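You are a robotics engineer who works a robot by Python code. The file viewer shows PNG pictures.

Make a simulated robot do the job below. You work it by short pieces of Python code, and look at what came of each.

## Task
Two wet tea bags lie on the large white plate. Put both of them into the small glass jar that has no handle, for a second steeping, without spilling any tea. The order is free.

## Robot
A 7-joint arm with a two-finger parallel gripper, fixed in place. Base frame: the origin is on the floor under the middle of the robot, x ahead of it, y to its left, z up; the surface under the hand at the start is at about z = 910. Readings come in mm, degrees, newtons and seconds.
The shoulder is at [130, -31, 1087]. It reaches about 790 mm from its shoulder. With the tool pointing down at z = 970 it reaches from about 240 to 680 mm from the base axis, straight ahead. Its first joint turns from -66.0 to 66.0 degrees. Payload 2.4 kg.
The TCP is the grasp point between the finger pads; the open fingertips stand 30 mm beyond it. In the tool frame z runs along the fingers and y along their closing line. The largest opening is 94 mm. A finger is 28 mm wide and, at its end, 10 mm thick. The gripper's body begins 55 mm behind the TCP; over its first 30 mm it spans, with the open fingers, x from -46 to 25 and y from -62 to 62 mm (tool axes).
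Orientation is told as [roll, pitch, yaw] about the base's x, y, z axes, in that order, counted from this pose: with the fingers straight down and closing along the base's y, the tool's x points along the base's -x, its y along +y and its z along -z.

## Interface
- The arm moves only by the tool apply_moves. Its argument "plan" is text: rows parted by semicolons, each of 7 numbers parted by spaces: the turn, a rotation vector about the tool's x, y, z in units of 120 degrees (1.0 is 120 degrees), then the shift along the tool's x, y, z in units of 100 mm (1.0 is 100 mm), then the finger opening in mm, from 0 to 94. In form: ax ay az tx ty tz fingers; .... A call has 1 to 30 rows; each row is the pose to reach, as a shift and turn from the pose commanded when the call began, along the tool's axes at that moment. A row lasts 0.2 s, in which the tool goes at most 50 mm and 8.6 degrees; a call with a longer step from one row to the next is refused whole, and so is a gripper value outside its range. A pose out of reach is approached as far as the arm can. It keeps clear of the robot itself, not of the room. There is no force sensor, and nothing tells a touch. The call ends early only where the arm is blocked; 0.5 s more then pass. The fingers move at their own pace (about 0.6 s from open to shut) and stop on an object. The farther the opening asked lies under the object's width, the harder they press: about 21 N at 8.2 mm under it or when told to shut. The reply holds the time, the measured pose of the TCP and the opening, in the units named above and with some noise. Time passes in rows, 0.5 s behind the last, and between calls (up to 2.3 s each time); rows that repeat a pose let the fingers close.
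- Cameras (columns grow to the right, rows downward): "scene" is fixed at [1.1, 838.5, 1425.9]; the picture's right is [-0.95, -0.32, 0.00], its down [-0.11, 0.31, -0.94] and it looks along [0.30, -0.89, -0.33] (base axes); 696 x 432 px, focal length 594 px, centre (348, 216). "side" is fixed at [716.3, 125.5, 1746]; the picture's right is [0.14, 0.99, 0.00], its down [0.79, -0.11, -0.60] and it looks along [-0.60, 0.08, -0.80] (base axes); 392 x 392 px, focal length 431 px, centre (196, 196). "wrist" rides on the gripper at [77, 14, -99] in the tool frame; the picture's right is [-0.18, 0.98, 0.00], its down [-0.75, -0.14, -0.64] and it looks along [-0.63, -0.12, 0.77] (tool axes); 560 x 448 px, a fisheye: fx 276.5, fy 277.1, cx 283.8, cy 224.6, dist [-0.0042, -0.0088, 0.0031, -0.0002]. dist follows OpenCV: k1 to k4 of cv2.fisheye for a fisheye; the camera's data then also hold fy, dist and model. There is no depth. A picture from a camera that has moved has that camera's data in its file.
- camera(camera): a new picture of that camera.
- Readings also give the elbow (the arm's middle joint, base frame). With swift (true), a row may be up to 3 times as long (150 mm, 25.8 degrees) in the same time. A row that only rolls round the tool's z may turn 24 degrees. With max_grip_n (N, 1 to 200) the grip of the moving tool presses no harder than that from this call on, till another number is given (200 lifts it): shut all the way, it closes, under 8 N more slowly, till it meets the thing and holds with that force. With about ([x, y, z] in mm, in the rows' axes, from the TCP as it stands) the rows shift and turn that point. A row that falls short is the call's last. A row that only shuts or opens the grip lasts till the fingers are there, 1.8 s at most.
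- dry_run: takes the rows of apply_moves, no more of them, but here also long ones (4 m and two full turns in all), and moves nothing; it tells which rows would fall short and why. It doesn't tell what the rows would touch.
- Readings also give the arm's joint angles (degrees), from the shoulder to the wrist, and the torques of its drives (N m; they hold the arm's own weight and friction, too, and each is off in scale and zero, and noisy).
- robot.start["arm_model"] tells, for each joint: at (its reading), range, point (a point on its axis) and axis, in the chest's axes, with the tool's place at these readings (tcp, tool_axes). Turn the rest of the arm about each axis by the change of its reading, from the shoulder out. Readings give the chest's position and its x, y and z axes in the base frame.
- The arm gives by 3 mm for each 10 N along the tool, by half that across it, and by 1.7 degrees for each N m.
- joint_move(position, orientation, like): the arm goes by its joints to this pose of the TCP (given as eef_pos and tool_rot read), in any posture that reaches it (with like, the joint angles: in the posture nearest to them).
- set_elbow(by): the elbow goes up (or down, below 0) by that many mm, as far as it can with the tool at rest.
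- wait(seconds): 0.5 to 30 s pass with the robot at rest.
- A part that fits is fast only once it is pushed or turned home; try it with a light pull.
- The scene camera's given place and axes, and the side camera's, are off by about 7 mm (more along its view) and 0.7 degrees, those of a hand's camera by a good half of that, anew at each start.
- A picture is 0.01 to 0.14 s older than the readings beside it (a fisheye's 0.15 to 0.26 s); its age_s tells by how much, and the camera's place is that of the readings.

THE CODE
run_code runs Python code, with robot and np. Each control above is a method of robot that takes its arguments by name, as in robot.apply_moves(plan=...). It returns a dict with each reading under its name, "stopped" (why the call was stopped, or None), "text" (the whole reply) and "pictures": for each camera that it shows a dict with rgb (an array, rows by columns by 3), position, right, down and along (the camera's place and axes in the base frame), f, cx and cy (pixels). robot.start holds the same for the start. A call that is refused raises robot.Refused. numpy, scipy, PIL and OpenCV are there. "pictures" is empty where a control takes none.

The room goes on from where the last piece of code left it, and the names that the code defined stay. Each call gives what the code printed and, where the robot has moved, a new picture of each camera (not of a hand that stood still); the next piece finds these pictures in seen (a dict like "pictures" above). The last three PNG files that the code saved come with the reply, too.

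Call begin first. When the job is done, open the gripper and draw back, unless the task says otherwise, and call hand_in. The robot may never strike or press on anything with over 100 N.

Request:
begin()

```text
The code runs in /workdir/runs/start0.
time: 0.0
eef_pos: [416.4, 89.8, 1232.2]
tool_rot: [0.0, 0.0, 0.0]
width: 94.0
joint angles: [13.2, -36.0, 2.8, 88.4, 0.0, 88.8, 22.8]
joint torques: [0.24, -0.3, -4.72, -3.52, -0.03, -0.01, 0.02]
elbow: [166.3, -14.3, 1407.4]
chest position: [-0.4, 0.3, 1120.6]
chest axes: [[1.0, 0.0, 0.0], [0.0, 1.0, 0.0], [0.0, 0.0, 1.0]]
at 0 s; pictures: scene, wrist, side
```

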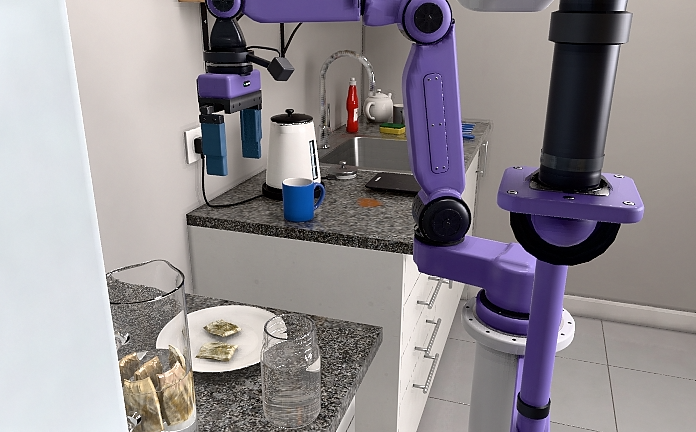

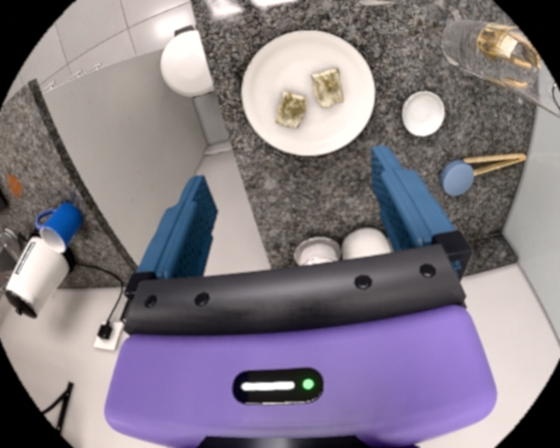

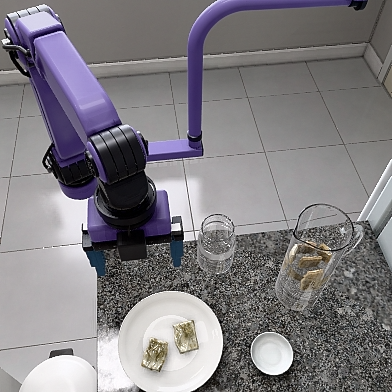

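```python
from PIL import Image
import cv2
print(robot.start.keys())
print(robot.start['text'])
print(robot.start['arm_model'])
for k,p in robot.start['pictures'].items():
    print(k,{a:b for a,b in p.items() if a!='rgb'})
    im=Image.fromarray(p['rgb']); im.resize((im.width*3,im.height*3),Image.LANCZOS).save(f'{k}_big.png')
```

```text
dict_keys(['stopped', 'text', 'time', 'eef_pos', 'tool_rot', 'width', 'joint angles', 'joint torques', 'elbow', 'chest position', 'chest axes', 'pictures', 'arm_model'])
time: 0.0
eef_pos: [416.4, 89.8, 1232.2]
tool_rot: [0.0, 0.0, 0.0]
width: 94.0
joint angles: [13.2, -36.0, 2.8, 88.4, 0.0, 88.8, 22.8]
joint torques: [0.24, -0.3, -4.72, -3.52, -0.03, -0.01, 0.02]
elbow: [166.3, -14.3, 1407.4]
chest position: [-0.4, 0.3, 1120.6]
chest axes: [[1.0, 0.0, 0.0], [0.0, 1.0, 0.0], [0.0, 0.0, 1.0]]
{'at': [13.21, -36.0, 2.83, 88.41, -0.01, 88.76, 22.79], 'range': [[-64.0, 64.0], [-129.0, 129.0], [-84.0, 118.0], [2.0, 147.0], [-164.0, 164.0], [-115.0, 115.0], [-172.0, 172.0]], 'point': [[0.0, 0.0, -113.0], [130.5, -30.6, -33.0], [130.5, -30.6, 0.0], [168.1, -14.8, 289.5], [247.9, 18.7, 314.2], [416.4, 89.5, 310.2], [416.4, 89.5, 247.2]], 'axis': [[0.0, 0.0, -1.0], [0.0, 0.0, -1.0], [-0.3873, 0.922, 0.0], [-0.3873, 0.922, 0.0], [0.9217, 0.3872, -0.0217], [-0.3873, 0.922, -0.0001], [0.0, -0.0001, -1.0]], 'slides': [False, False, False, False, False, False, False], 'tcp': [416.4, 89.5, 112.2], 'tool_axes': [[-1.0, 0.0, 0.0], [0.0, 1.0, -0.0001], [0.0, -0.0001, -1.0]]}
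scene {'position': array([1.1000e+00, 8.3850e+02, 1.4259e+03]), 'right': array([-0.9478, -0.3188,  0.    ]), 'down': array([-0.1052,  0.3127, -0.944 ]), 'along': array([ 0.3009, -0.8948, -0.3299]), 'f': 593.5, 'cx': 348.0, 'cy': 216.0, 'age_s': 0.052}
wrist {'position': array([ 340.5,  104. , 1332.5]), 'right': array([ 0.1845,  0.9828, -0.0014]), 'down': array([ 0.7525, -0.1404,  0.6434]), 'along': array([ 0.6323, -0.1198, -0.7655]), 'f': 276.5, 'cx': 283.8, 'cy': 224.6, 'fy': 277.1, 'dist': array([-0.0042, -0.0088,  0.0031, -0.0002]), 'model': 'fisheye', 'age_s': 0.187}
side {'position': array([ 716.3,  125.5, 1746. ]), 'right': array([0.1363, 0.9907, 0.    ]), 'down': array([ 0.7902, -0.1087, -0.6031]), 'along': array([-0.5975,  0.0822, -0.7976]), 'f': 431.4, 'cx': 196.0, 'cy': 196.0, 'age_s': 0.054}
at 0 s; pictures: wrist_big.png, side_big.png
```

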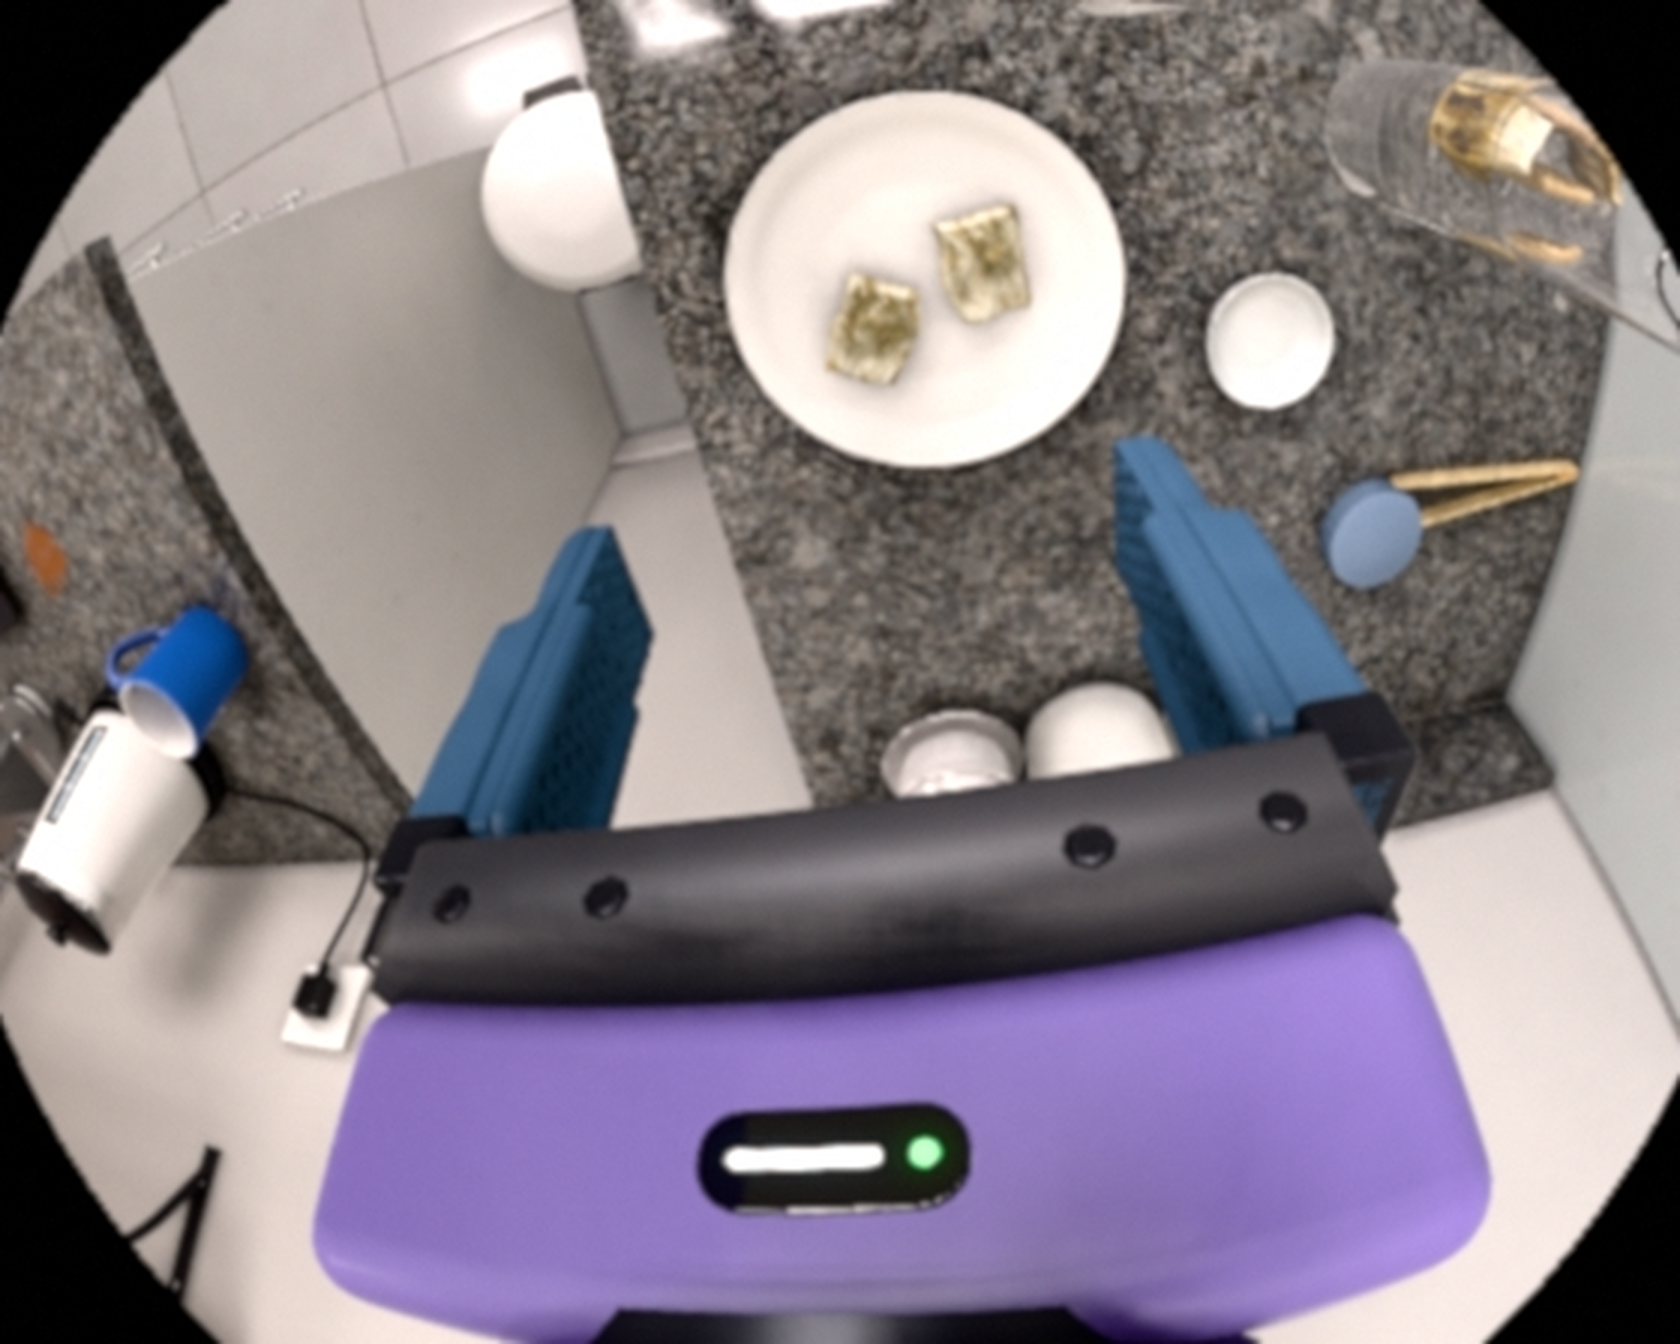

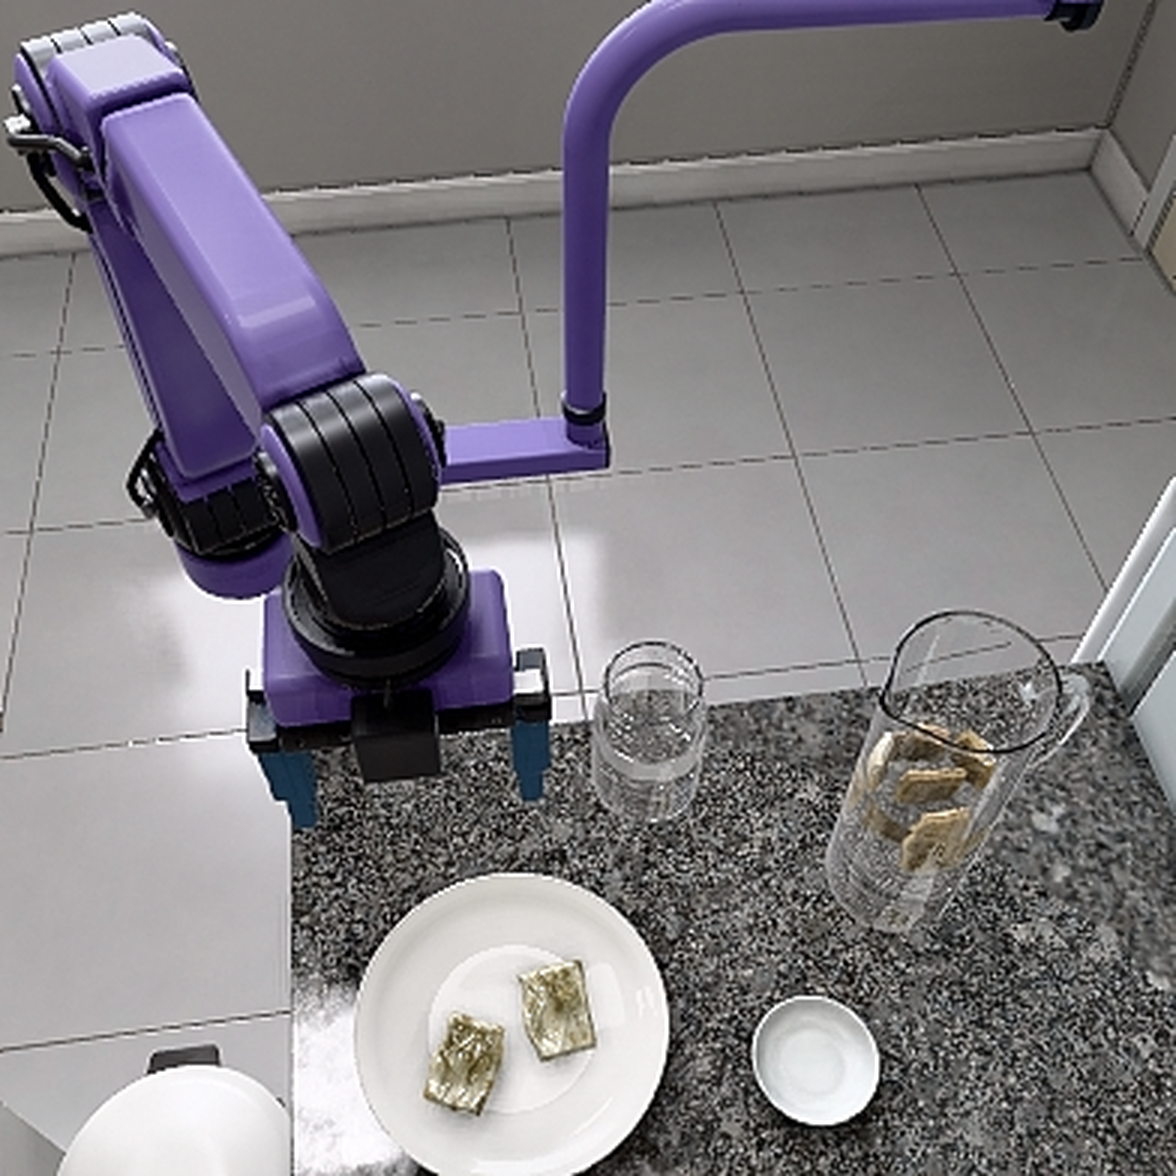

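View /workdir/runs/start0/scene_big.png

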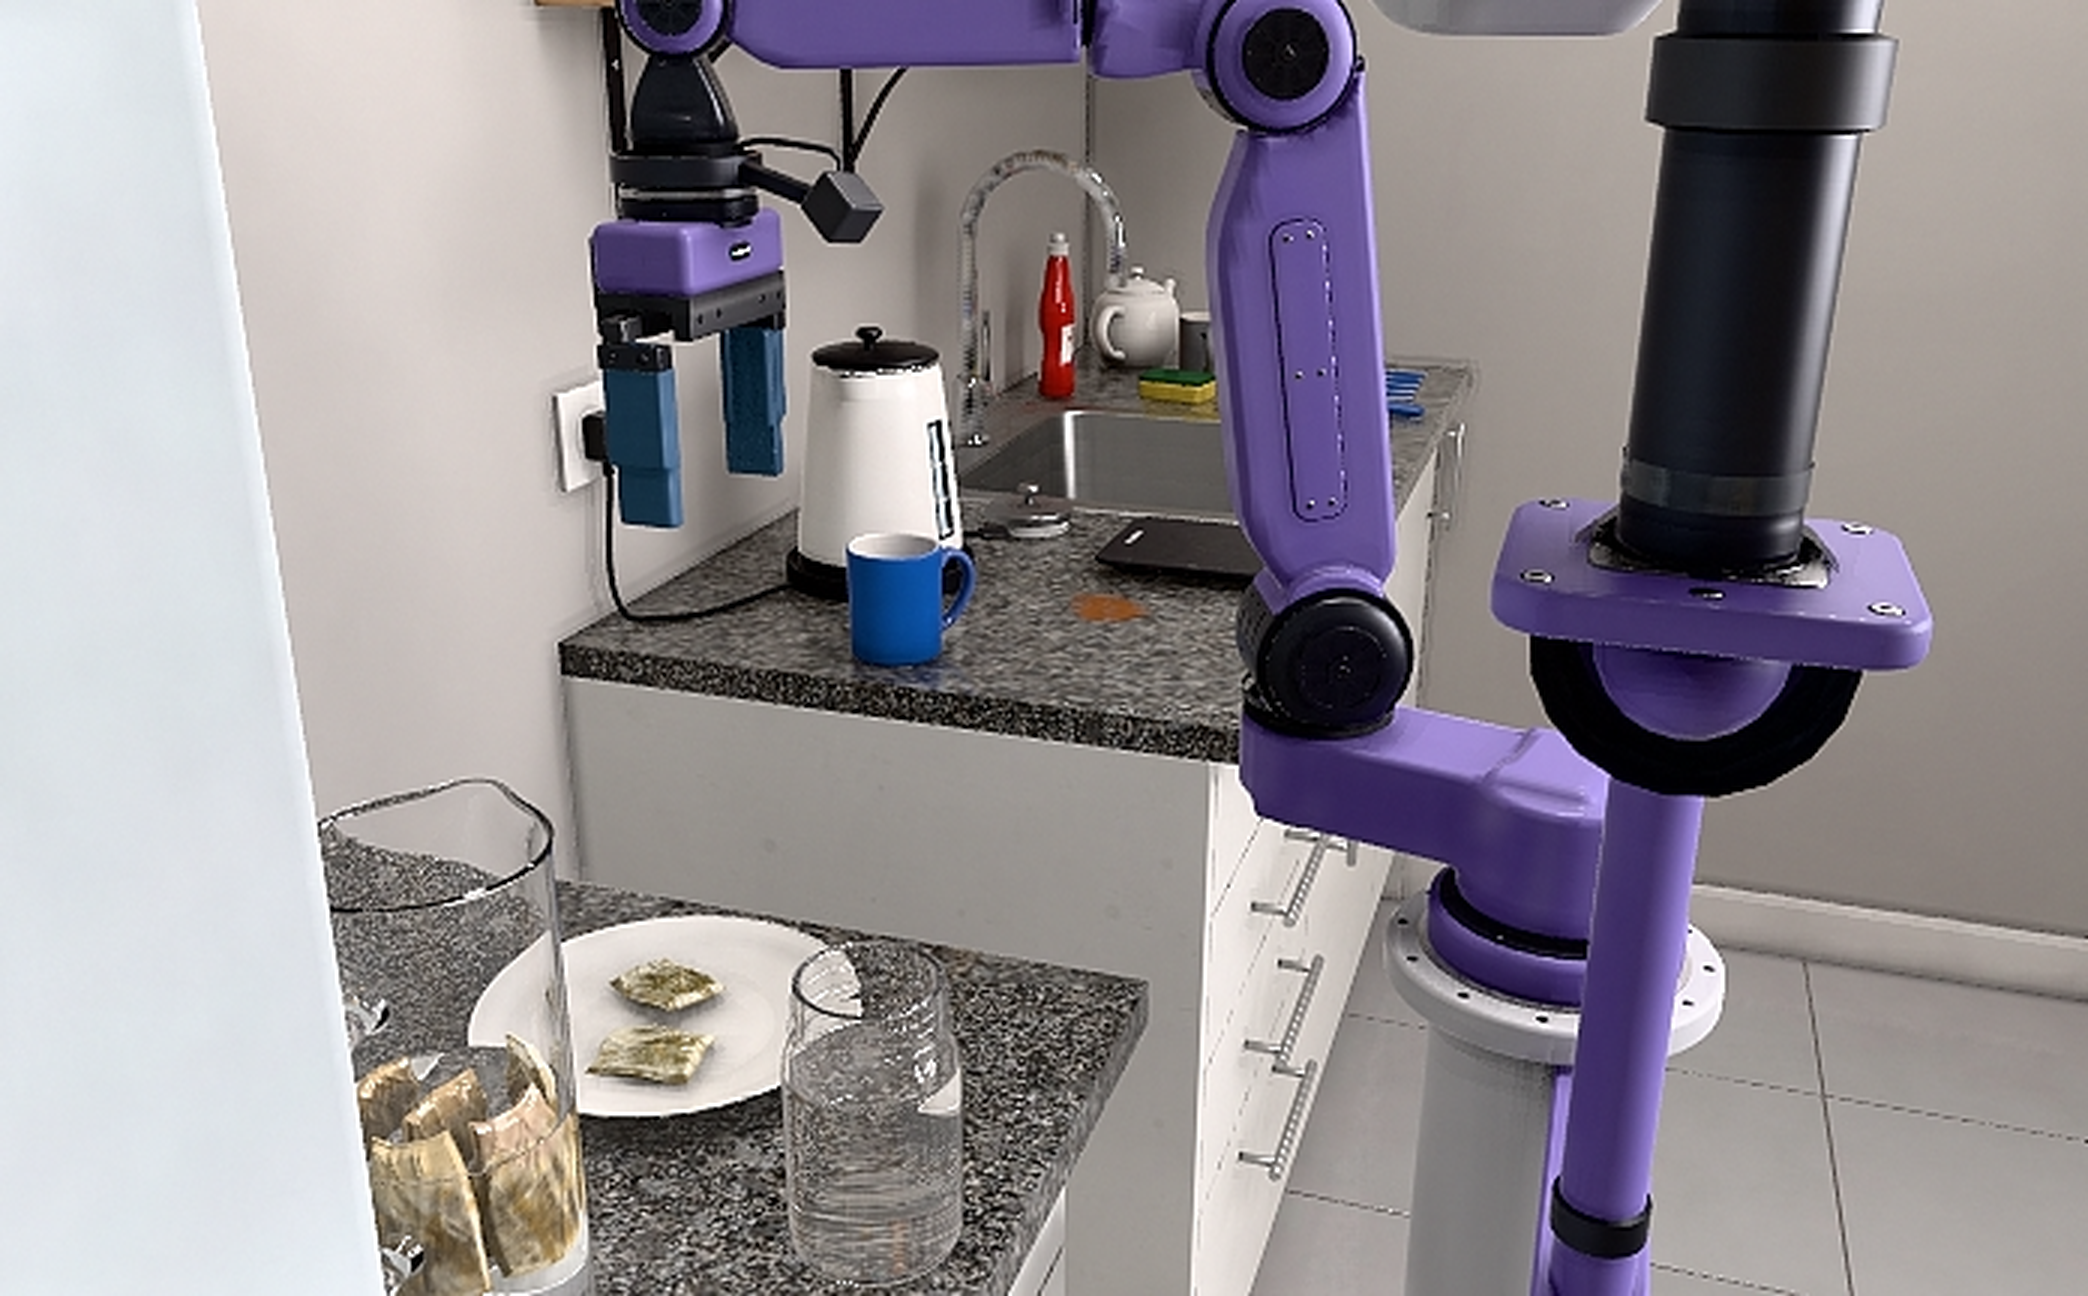

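```python
from scipy.spatial.transform import Rotation as Rot
def ray(p,u,v):
    if p.get('model')=='fisheye':
        K=np.array([[p['f'],0,p['cx']],[0,p['fy'],p['cy']],[0,0,1.]])
        xd=(u-p['cx'])/p['f']; yd=(v-p['cy'])/p['fy']; td=np.hypot(xd,yd); k=p['dist']; t=td
        for _ in range(30): t=td/(1+k[0]*t**2+k[1]*t**4+k[2]*t**6+k[3]*t**8)
        d=np.array([np.sin(t)*xd/max(td,1e-9),np.sin(t)*yd/max(td,1e-9),np.cos(t)])
    else:
        d=np.array([(u-p['cx'])/p['f'],(v-p['cy'])/p['f'],1.])
    d=d[0]*np.array(p['right'])+d[1]*np.array(p['down'])+d[2]*np.array(p['along'])
    return np.array(p['position'],float),d/np.linalg.norm(d)
def proj(p,X):
    X=np.atleast_2d(X)-p['position']
    x=X@p['right'];y=X@p['down'];z=X@p['along']
    if p.get('model')=='fisheye':
        r=np.hypot(x,y);t=np.arctan2(r,z);k=p['dist'];td=t*(1+k[0]*t**2+k[1]*t**4+k[2]*t**6+k[3]*t**8)
        return np.c_[p['cx']+p['f']*td*x/np.maximum(r,1e-9),p['cy']+p['fy']*td*y/np.maximum(r,1e-9)]
    return np.c_[p['cx']+p['f']*x/z,p['cy']+p['f']*y/z]
def onz(p,u,v,z):
    o,d=ray(p,u,v);return o+d*(z-o[2])/d[2]
def tri(obs):
    A=np.zeros((3,3));b=np.zeros(3);R=[ray(*o) for o in obs]
    for o,d in R:
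        M=np.eye(3)-np.outer(d,d);A+=M;b+=M@o
    X=np.linalg.solve(A,b)
    return X.round(1),[round(float(np.linalg.norm(np.cross(X-o,d))),1) for o,d in R]
P0=robot.start['pictures'];S,W,D=P0['scene'],P0['wrist'],P0['side']
t=lambda a:(a/3-0.33)
print('bagA',tri([(S,t(667),t(985)),(W,t(873),t(328)),(D,t(464),t(1062))]))
print('bagB',tri([(S,t(655),t(1055)),(W,t(983),t(262)),(D,t(557),t(1008))]))
print('jar top',tri([(S,t(868),t(982)),(D,t(653),t(684))]))
print('jar bot',tri([(S,t(875),t(1245)),(D,t(645),t(780))]))
print('dish',tri([(W,t(1271),t(341)),(D,t(816),t(1060))]))
print('pitch top',tri([(S,t(430),t(848)),(D,t(975),t(680))]))
print('corner',onz(S,t(1147),t(982),910))
for n,(u,v) in dict(lid=(1373,535),tong=(1575,470),a=(950,770),b=(1100,750)).items(): print(n,onz(W,t(u),t(v),915))
def crop(p,box,s,name):
    im=Image.fromarray(p['rgb']).crop(box); im.resize((im.width*s,im.height*s),Image.BICUBIC).save(name)
crop(S,(140,290,340,432),7,'c1.png')
crop(D,(110,200,260,392),7,'c2.png')
```

```text
bagA (array([461.5,  89.6, 932.7]), [8.3, 5.9, 6.9])
bagB (array([435.3, 149.1, 930.1]), [7.5, 4.2, 5.7])
jar top (array([ 279.4,  230.6, 1047.3]), [5.4, 5.4])
jar bot (array([278.2, 231.7, 916.1]), [7.3, 7.3])
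dish (array([486.4, 300.4, 931.1]), [1.6, 1.6])
pitch top (array([ 371.1,  383.9, 1163.5]), [3.0, 3.0])
corner [232.25263011 -32.0123409  910.        ]
lid [630.02604577 399.42367627 915.        ]
tong [591.38149841 588.24090608 915.        ]
a [788.13107953  92.3355992  915.        ]
b [789.91679403 204.86069486 915.        ]
at 0 s; pictures: c1.png, c2.png
```

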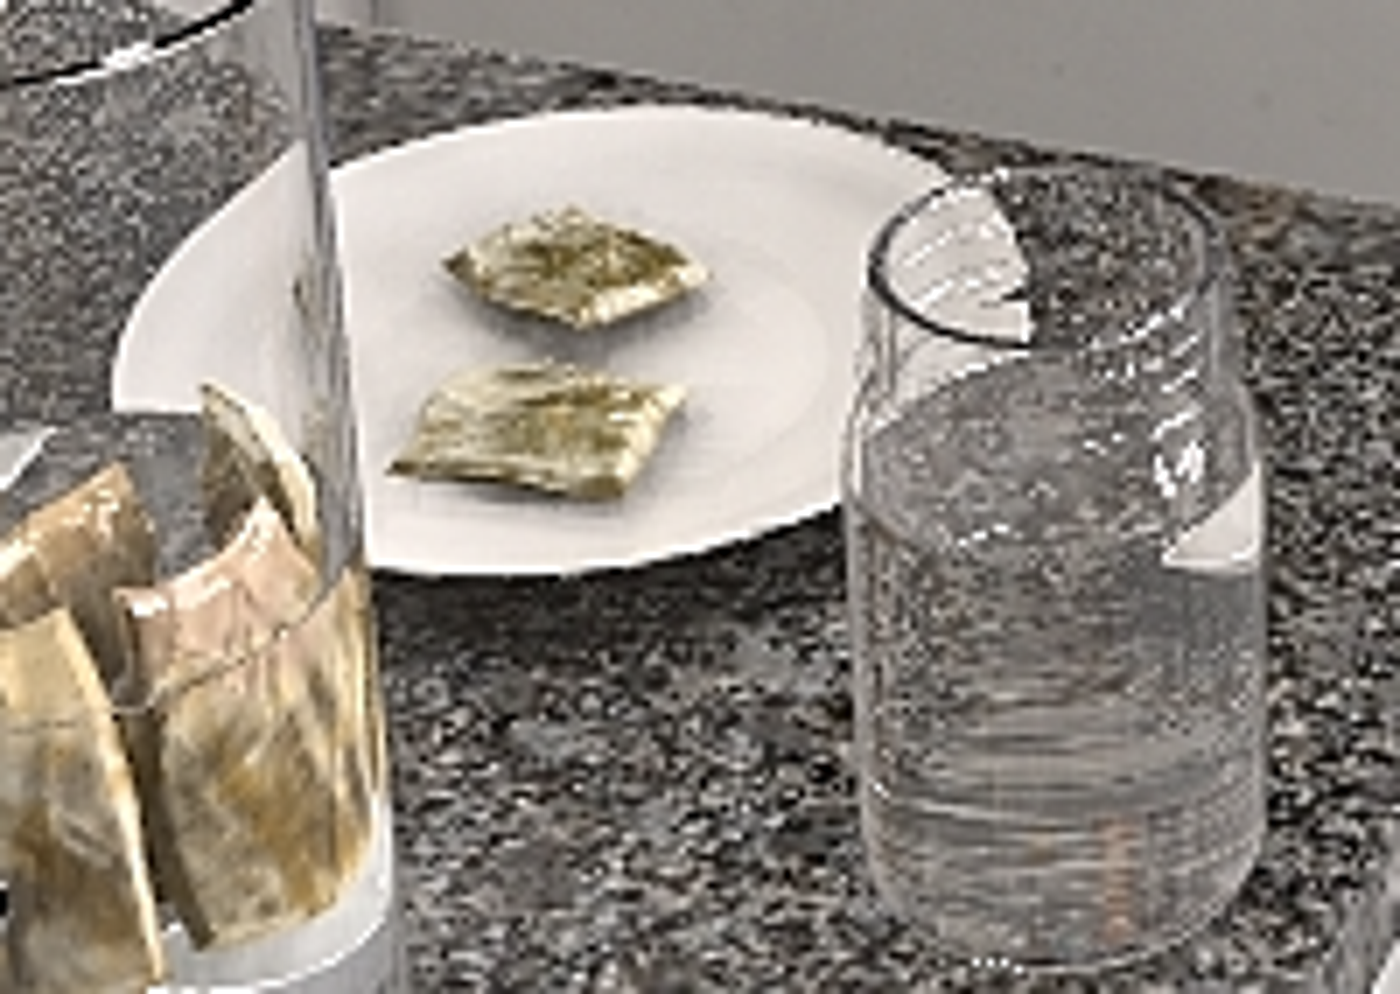

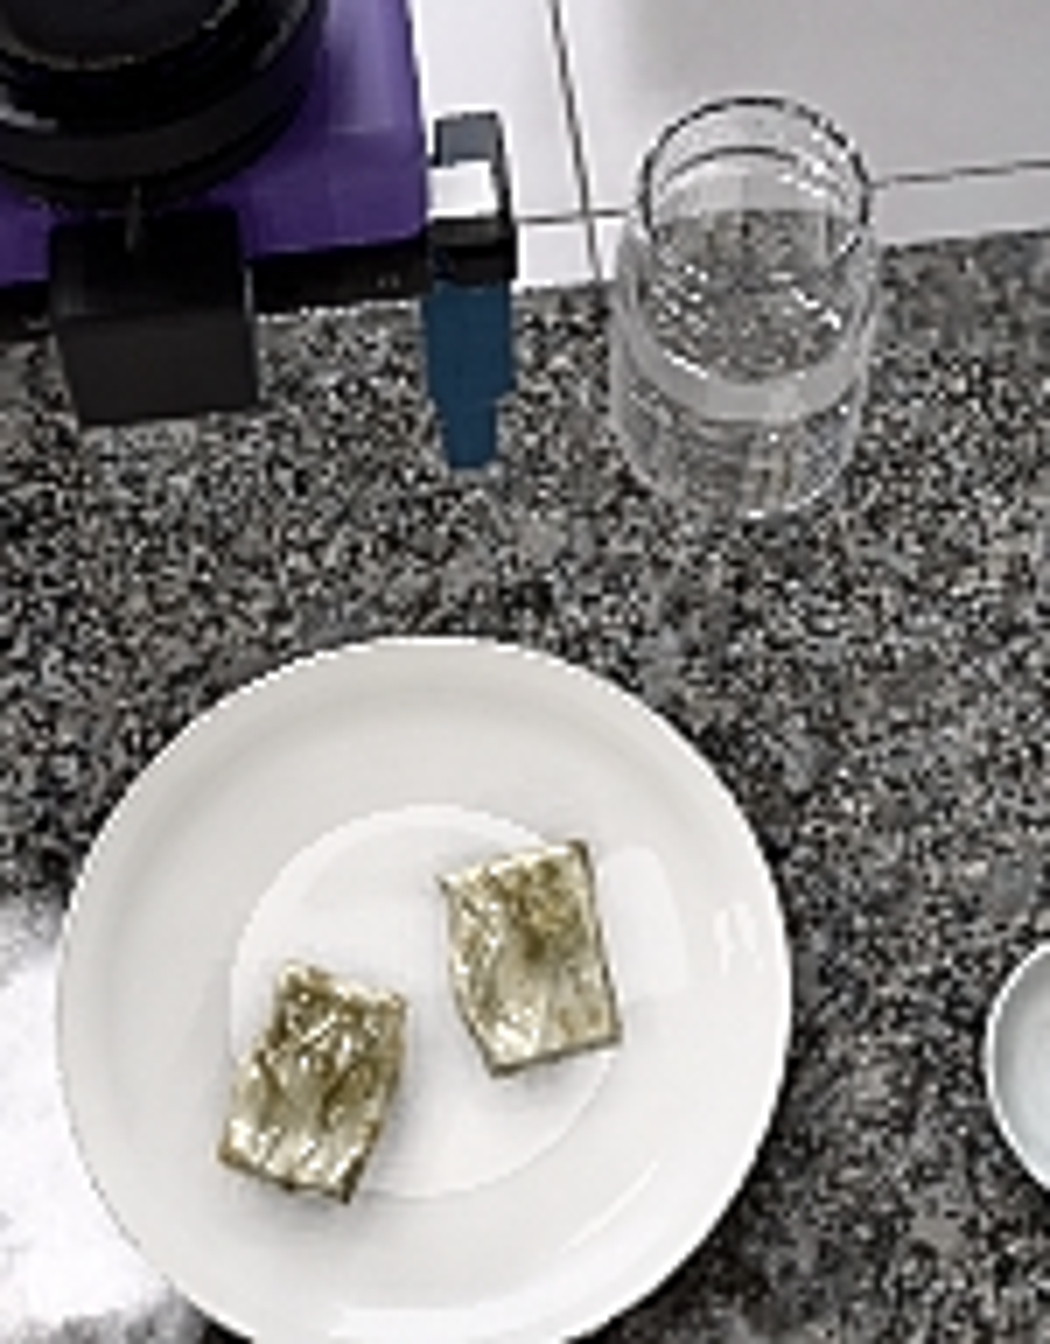

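```python
R0=np.diag([-1.,1,-1])
def Rof(rpy): return Rot.from_euler('xyz',rpy,degrees=True).as_matrix()@R0
def rpyof(R): return Rot.from_matrix(R@R0.T).as_euler('xyz',degrees=True)
cmd={'p':np.array(robot.start['eef_pos'],float),'R':Rof([0,0,0]),'w':94.}
views=[robot.start['pictures']]
def rows_for(poses):
    out=[]
    for p,R,w in poses:
        rv=Rot.from_matrix(cmd['R'].T@R).as_rotvec(degrees=True)/120
        sh=cmd['R'].T@(np.array(p)-cmd['p'])/100
        out.append(' '.join(f'{a:.5f}' for a in [*rv,*sh])+f' {w:.1f}')
    return '; '.join(out)
def interp(p,R,w=None,step=25,rstep=6,smooth=True,start=None):
    p0,Ra,w0=start if start else (cmd['p'],cmd['R'],cmd['w'])
    p=np.array(p,float); w=w0 if w is None else w
    rv=Rot.from_matrix(Ra.T@R).as_rotvec(degrees=True)
    k=1.5 if smooth else 1
    n=int(max(1,np.ceil(k*np.linalg.norm(p-p0)/step),np.ceil(k*np.linalg.norm(rv)/rstep)))
    out=[]
    for i in range(1,n+1):
        s=i/n
        if smooth: s=s*s*(3-2*s)
        out.append((p0+s*(p-p0),Ra@Rot.from_rotvec(s*rv,degrees=True).as_matrix(),w))
    return out
def show(r):
    print('t',r['time'],'pos',r['eef_pos'],'rot',r['tool_rot'],'w',r['width'],'stopped',r['stopped'],'| cmd',cmd['p'].round(1),rpyof(cmd['R']).round(1))
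    print('   q',r['joint angles'],'tau',r['joint torques'],'elbow',r['elbow'])
def run(poses,**kw):
    global last
    for i in range(0,len(poses),30):
        ch=poses[i:i+30]
        r=robot.apply_moves(plan=rows_for(ch),**kw); last=r
        if r['stopped']:
            print('STOPPED',r['text'])
            cmd.update(p=np.array(r['eef_pos'],float),R=Rof(r['tool_rot']),w=ch[-1][2]); break
        cmd.update(p=np.array(ch[-1][0],float),R=ch[-1][1],w=ch[-1][2])
    show(r); return r
def goto(p,rpy=None,w=None,step=30,rstep=7,R=None,**kw):
    if R is None: R=cmd['R'] if rpy is None else Rof(rpy)
    return run(interp(p,R,w,step,rstep),**kw)
def snap(name='wrist'):
    r=robot.camera(camera=name); return r['pictures'][name]
r=goto([350,215,1232],[0,0,0])
print(r['text']); print(r['pictures'].keys())
robot.wait(seconds=0.5)
W1=snap(); crop(W1,(140,0,460,240),4,'c1.png')
```

```text
t 5.1 pos [348.8, 214.8, 1232.3] rot [-0.1, 0.0, 0.0] w 94.0 stopped None | cmd [ 350.  215. 1232.] [0. 0. 0.]
   q [-2.6, -41.5, 0.8, 90.7, -0.1, 88.5, 44.0] tau [0.26, -0.36, -4.66, -3.46, 0.03, -0.06, 0.06] elbow [156.2, 27.7, 1412.2]
time: 5.1
eef_pos: [348.8, 214.8, 1232.3]
tool_rot: [-0.1, 0.0, 0.0]
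width: 94.0
joint angles: [-2.6, -41.5, 0.8, 90.7, -0.1, 88.5, 44.0]
joint torques: [0.26, -0.36, -4.66, -3.46, 0.03, -0.06, 0.06]
elbow: [156.2, 27.7, 1412.2]
joints allow a turn about the tool's z of: [140.0, -220.0]
chest position: [-0.4, 0.3, 1120.6]
chest axes: [[1.0, 0.0, 0.0], [0.0, 1.0, 0.0], [0.0, 0.0, 1.0]]
dict_keys([])
at 7 s; pictures: scene, wrist, side, c1.png
```

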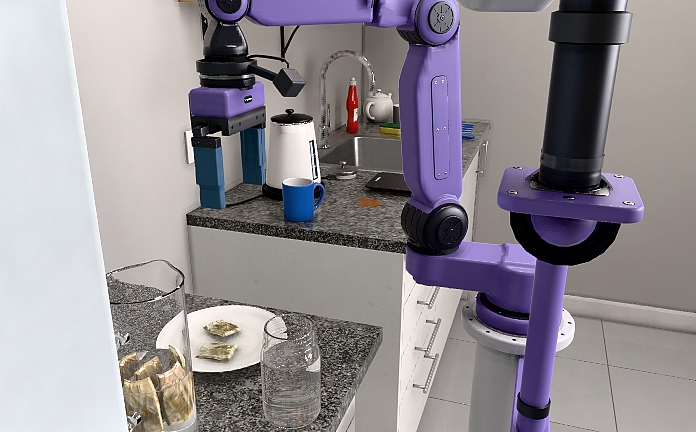

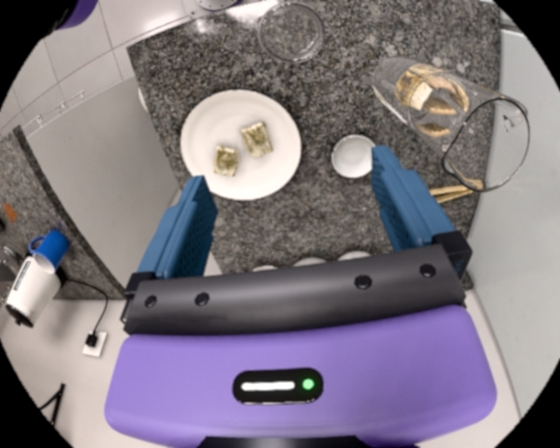

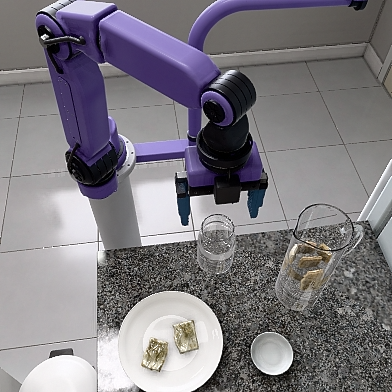

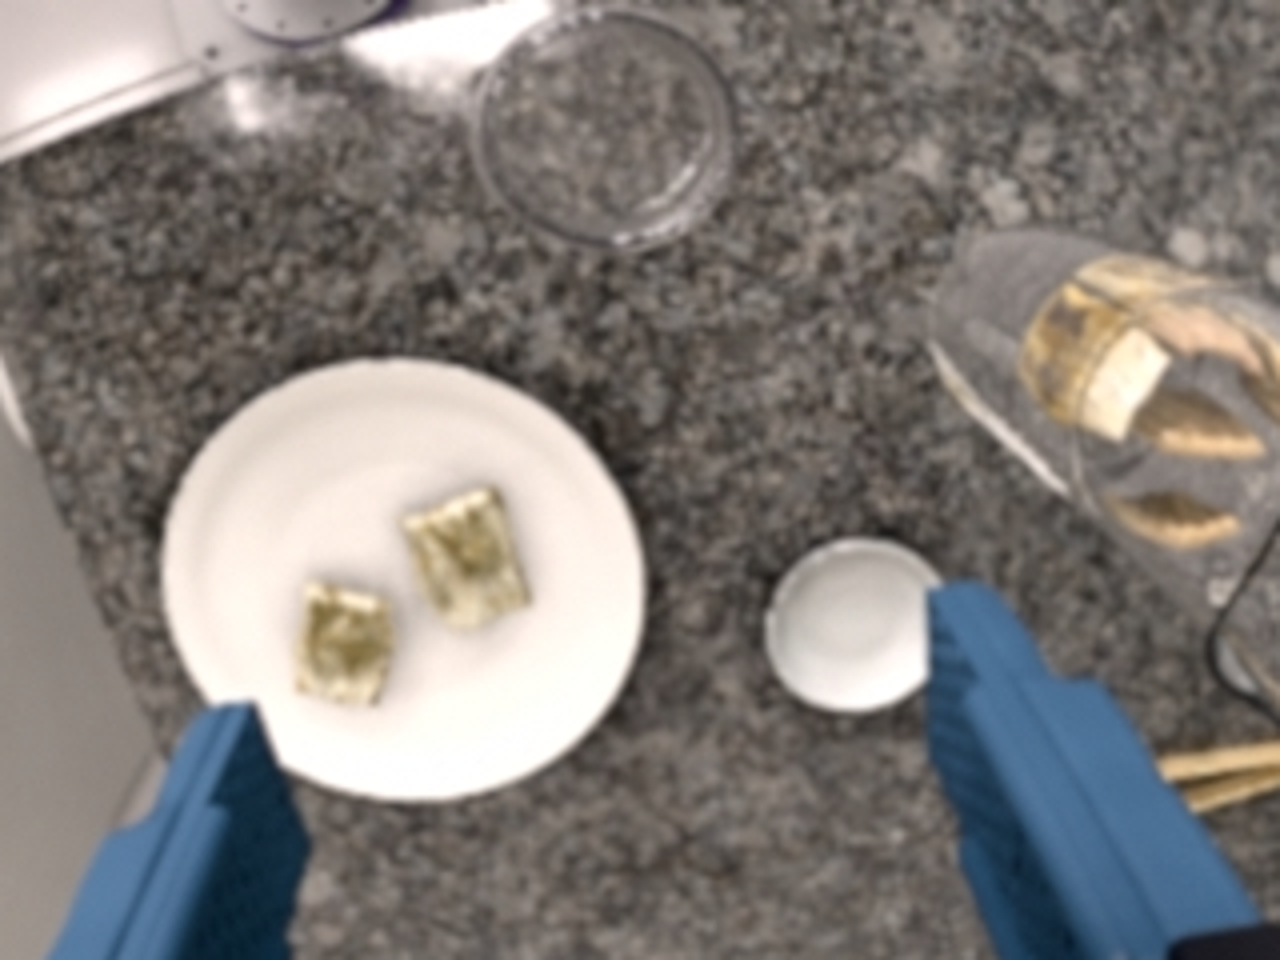

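```python
V={'W0':W,'W1':W1}
def look(name,p,rpy=None,w=None,**k):
    goto(p,rpy,w,**k); robot.wait(seconds=0.6); V[name]=snap(); V[name]['tcp']=cmd['p'].copy(); V[name]['R']=cmd['R'].copy(); return V[name]
look('W2',[300,205,1160])
look('W3',[285,215,1115])
crop(V['W2'],(180,0,420,200),5,'c1.png')
crop(V['W3'],(180,0,420,200),5,'c2.png')
```

```text
t 11.3 pos [300.9, 203.9, 1159.4] rot [0.0, -0.1, 0.0] w 94.0 stopped None | cmd [ 300.  205. 1160.] [0. 0. 0.]
   q [-2.9, -46.9, -6.4, 113.7, 0.0, 72.6, 49.8] tau [0.03, -0.21, -3.15, -3.84, 0.04, 0.05, 0.01] elbow [129.3, 1.8, 1412.3]
t 12.9 pos [283.3, 216.1, 1113.9] rot [0.0, -0.1, 0.0] w 94.0 stopped None | cmd [ 285.  215. 1115.] [0. 0. 0.]
   q [-5.0, -48.6, -4.8, 122.1, -0.1, 62.7, 53.6] tau [0.49, -0.38, -3.63, -3.56, 0.04, 0.06, -0.04] elbow [134.7, 14.4, 1415.1]
at 14 s; pictures: scene, wrist, side, c1.png, c2.png
```

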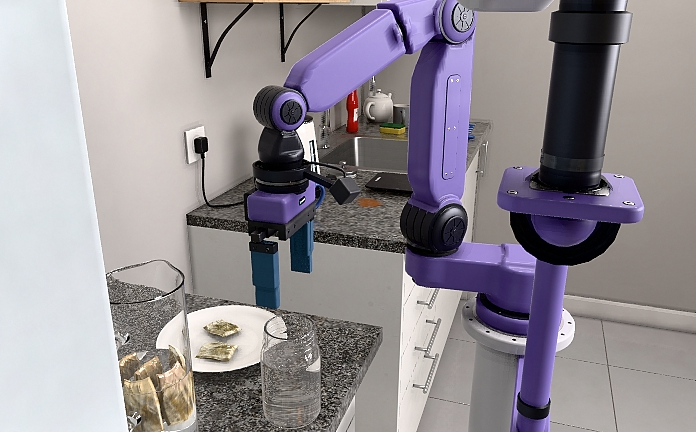

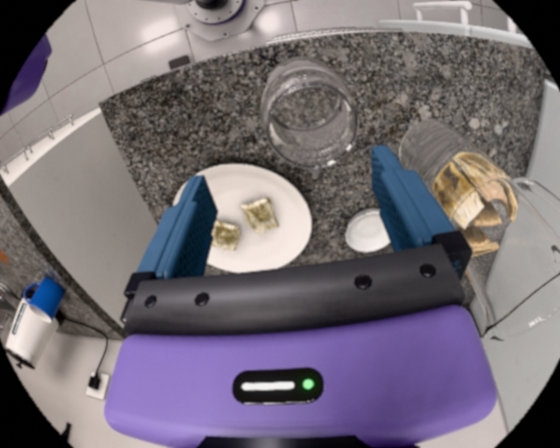

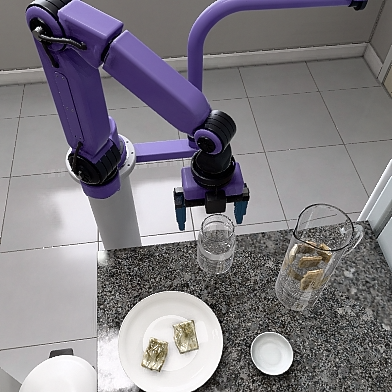

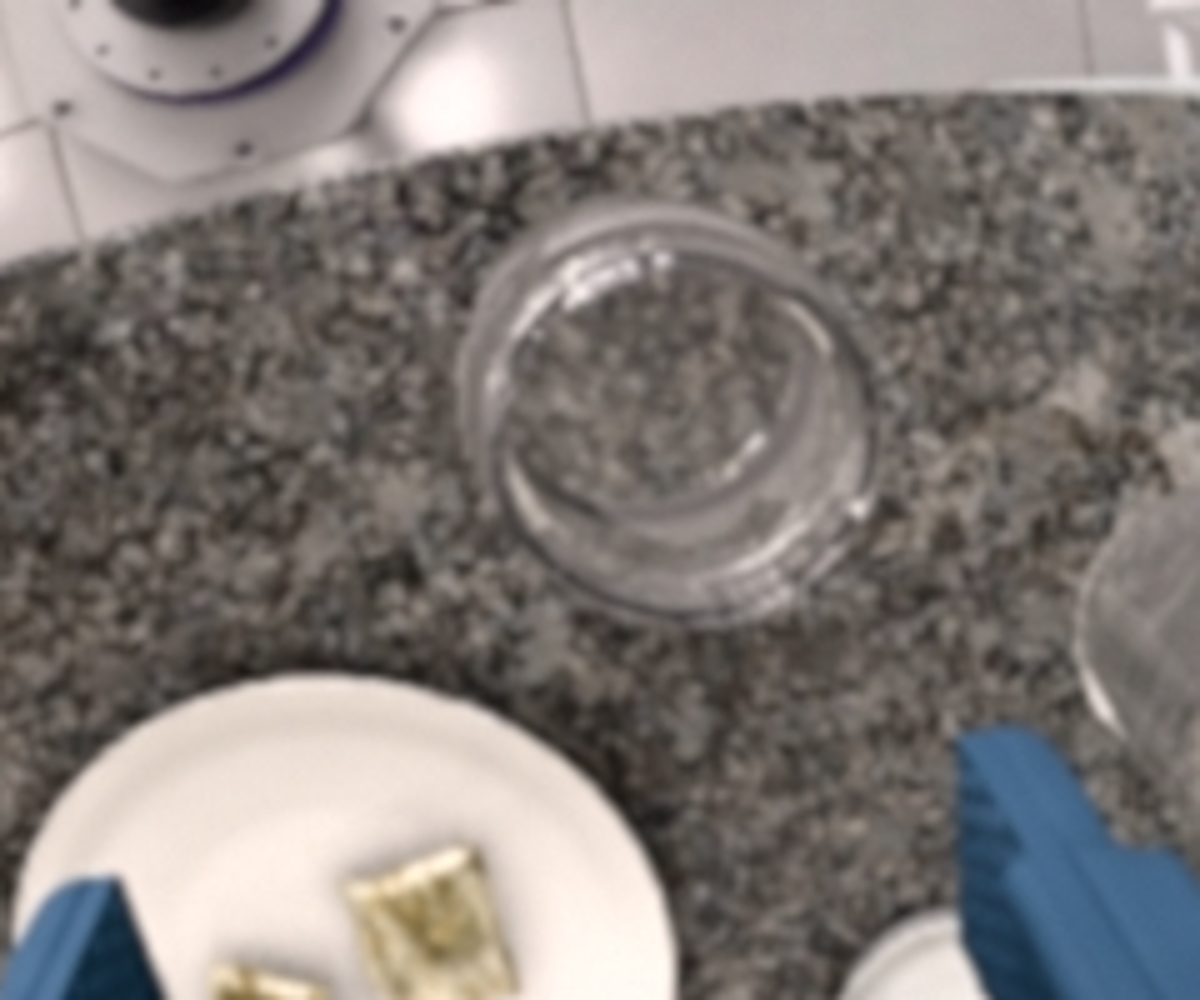

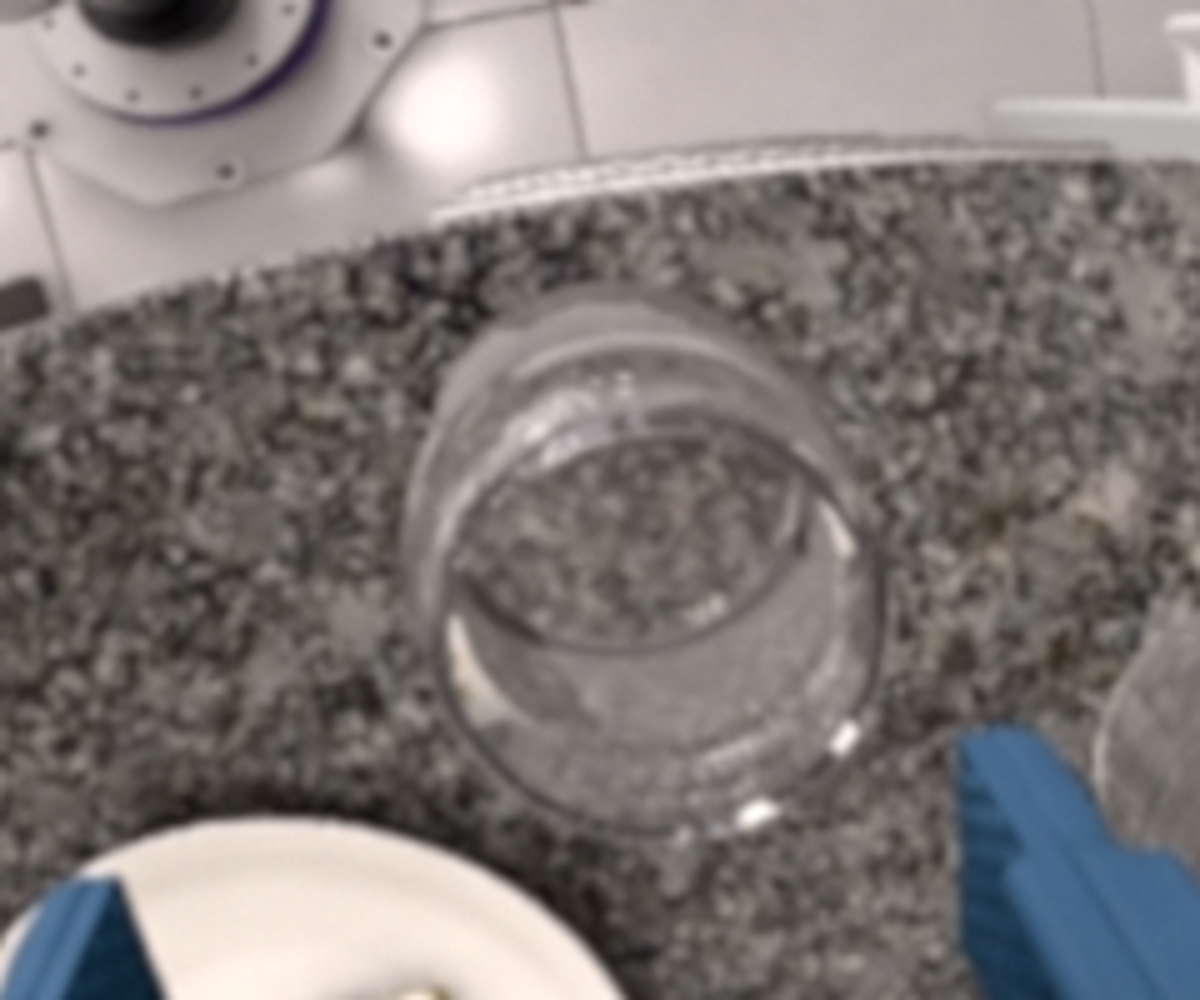

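```python
look('W4',[380,130,1115])
look('W5',[450,120,1060],[0,0,-45])
look('W6',[450,120,1060],[0,0,45])
look('W7',[455,120,1010],[0,0,0])
crop(V['W5'],(160,20,420,240),5,'c1.png')
crop(V['W6'],(160,20,420,240),5,'c2.png')
crop(V['W7'],(160,20,420,240),5,'c3.png')
```

```text
t 15.3 pos [380.3, 129.4, 1115.1] rot [0.0, 0.1, 0.0] w 94.0 stopped None | cmd [ 380.  130. 1115.] [0. 0. 0.]
   q [8.7, -39.7, 2.2, 114.5, 0.1, 63.4, 31.0] tau [0.28, -0.31, -4.76, -3.27, -0.13, -0.12, 0.08] elbow [165.1, -0.1, 1407.8]
t 18.3 pos [451.1, 119.9, 1060.7] rot [0.0, 0.3, -45.0] w 94.0 stopped None | cmd [ 450.  120. 1060.] [  0.   0. -45.]
   q [5.3, -27.7, 16.8, 108.3, 0.3, 55.0, 67.3] tau [-0.16, 0.04, -6.12, -3.3, -0.05, 0.05, 0.07] elbow [236.3, 31.0, 1388.3]
t 23.2 pos [450.6, 119.3, 1059.7] rot [-0.2, -0.1, 45.1] w 94.0 stopped None | cmd [ 450.  120. 1060.] [ 0.  0. 45.]
   q [15.5, -41.4, 18.9, 105.3, -0.2, 55.7, -19.1] tau [0.19, -0.57, -6.25, -3.34, -0.14, 0.08, -0.03] elbow [237.0, 15.5, 1387.8]
t 26.0 pos [455.8, 120.6, 1010.7] rot [-0.2, 0.1, 0.1] w 94.0 stopped None | cmd [ 455.  120. 1010.] [ 0.  0. -0.]
   q [10.8, -34.9, 24.2, 109.6, -0.2, 46.4, 24.2] tau [-0.05, -0.19, -6.64, -2.55, -0.06, -0.07, 0.04] elbow [260.8, 31.3, 1372.0]
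at 27 s; pictures: scene, wrist, side, c1.png, c2.png, c3.png
```

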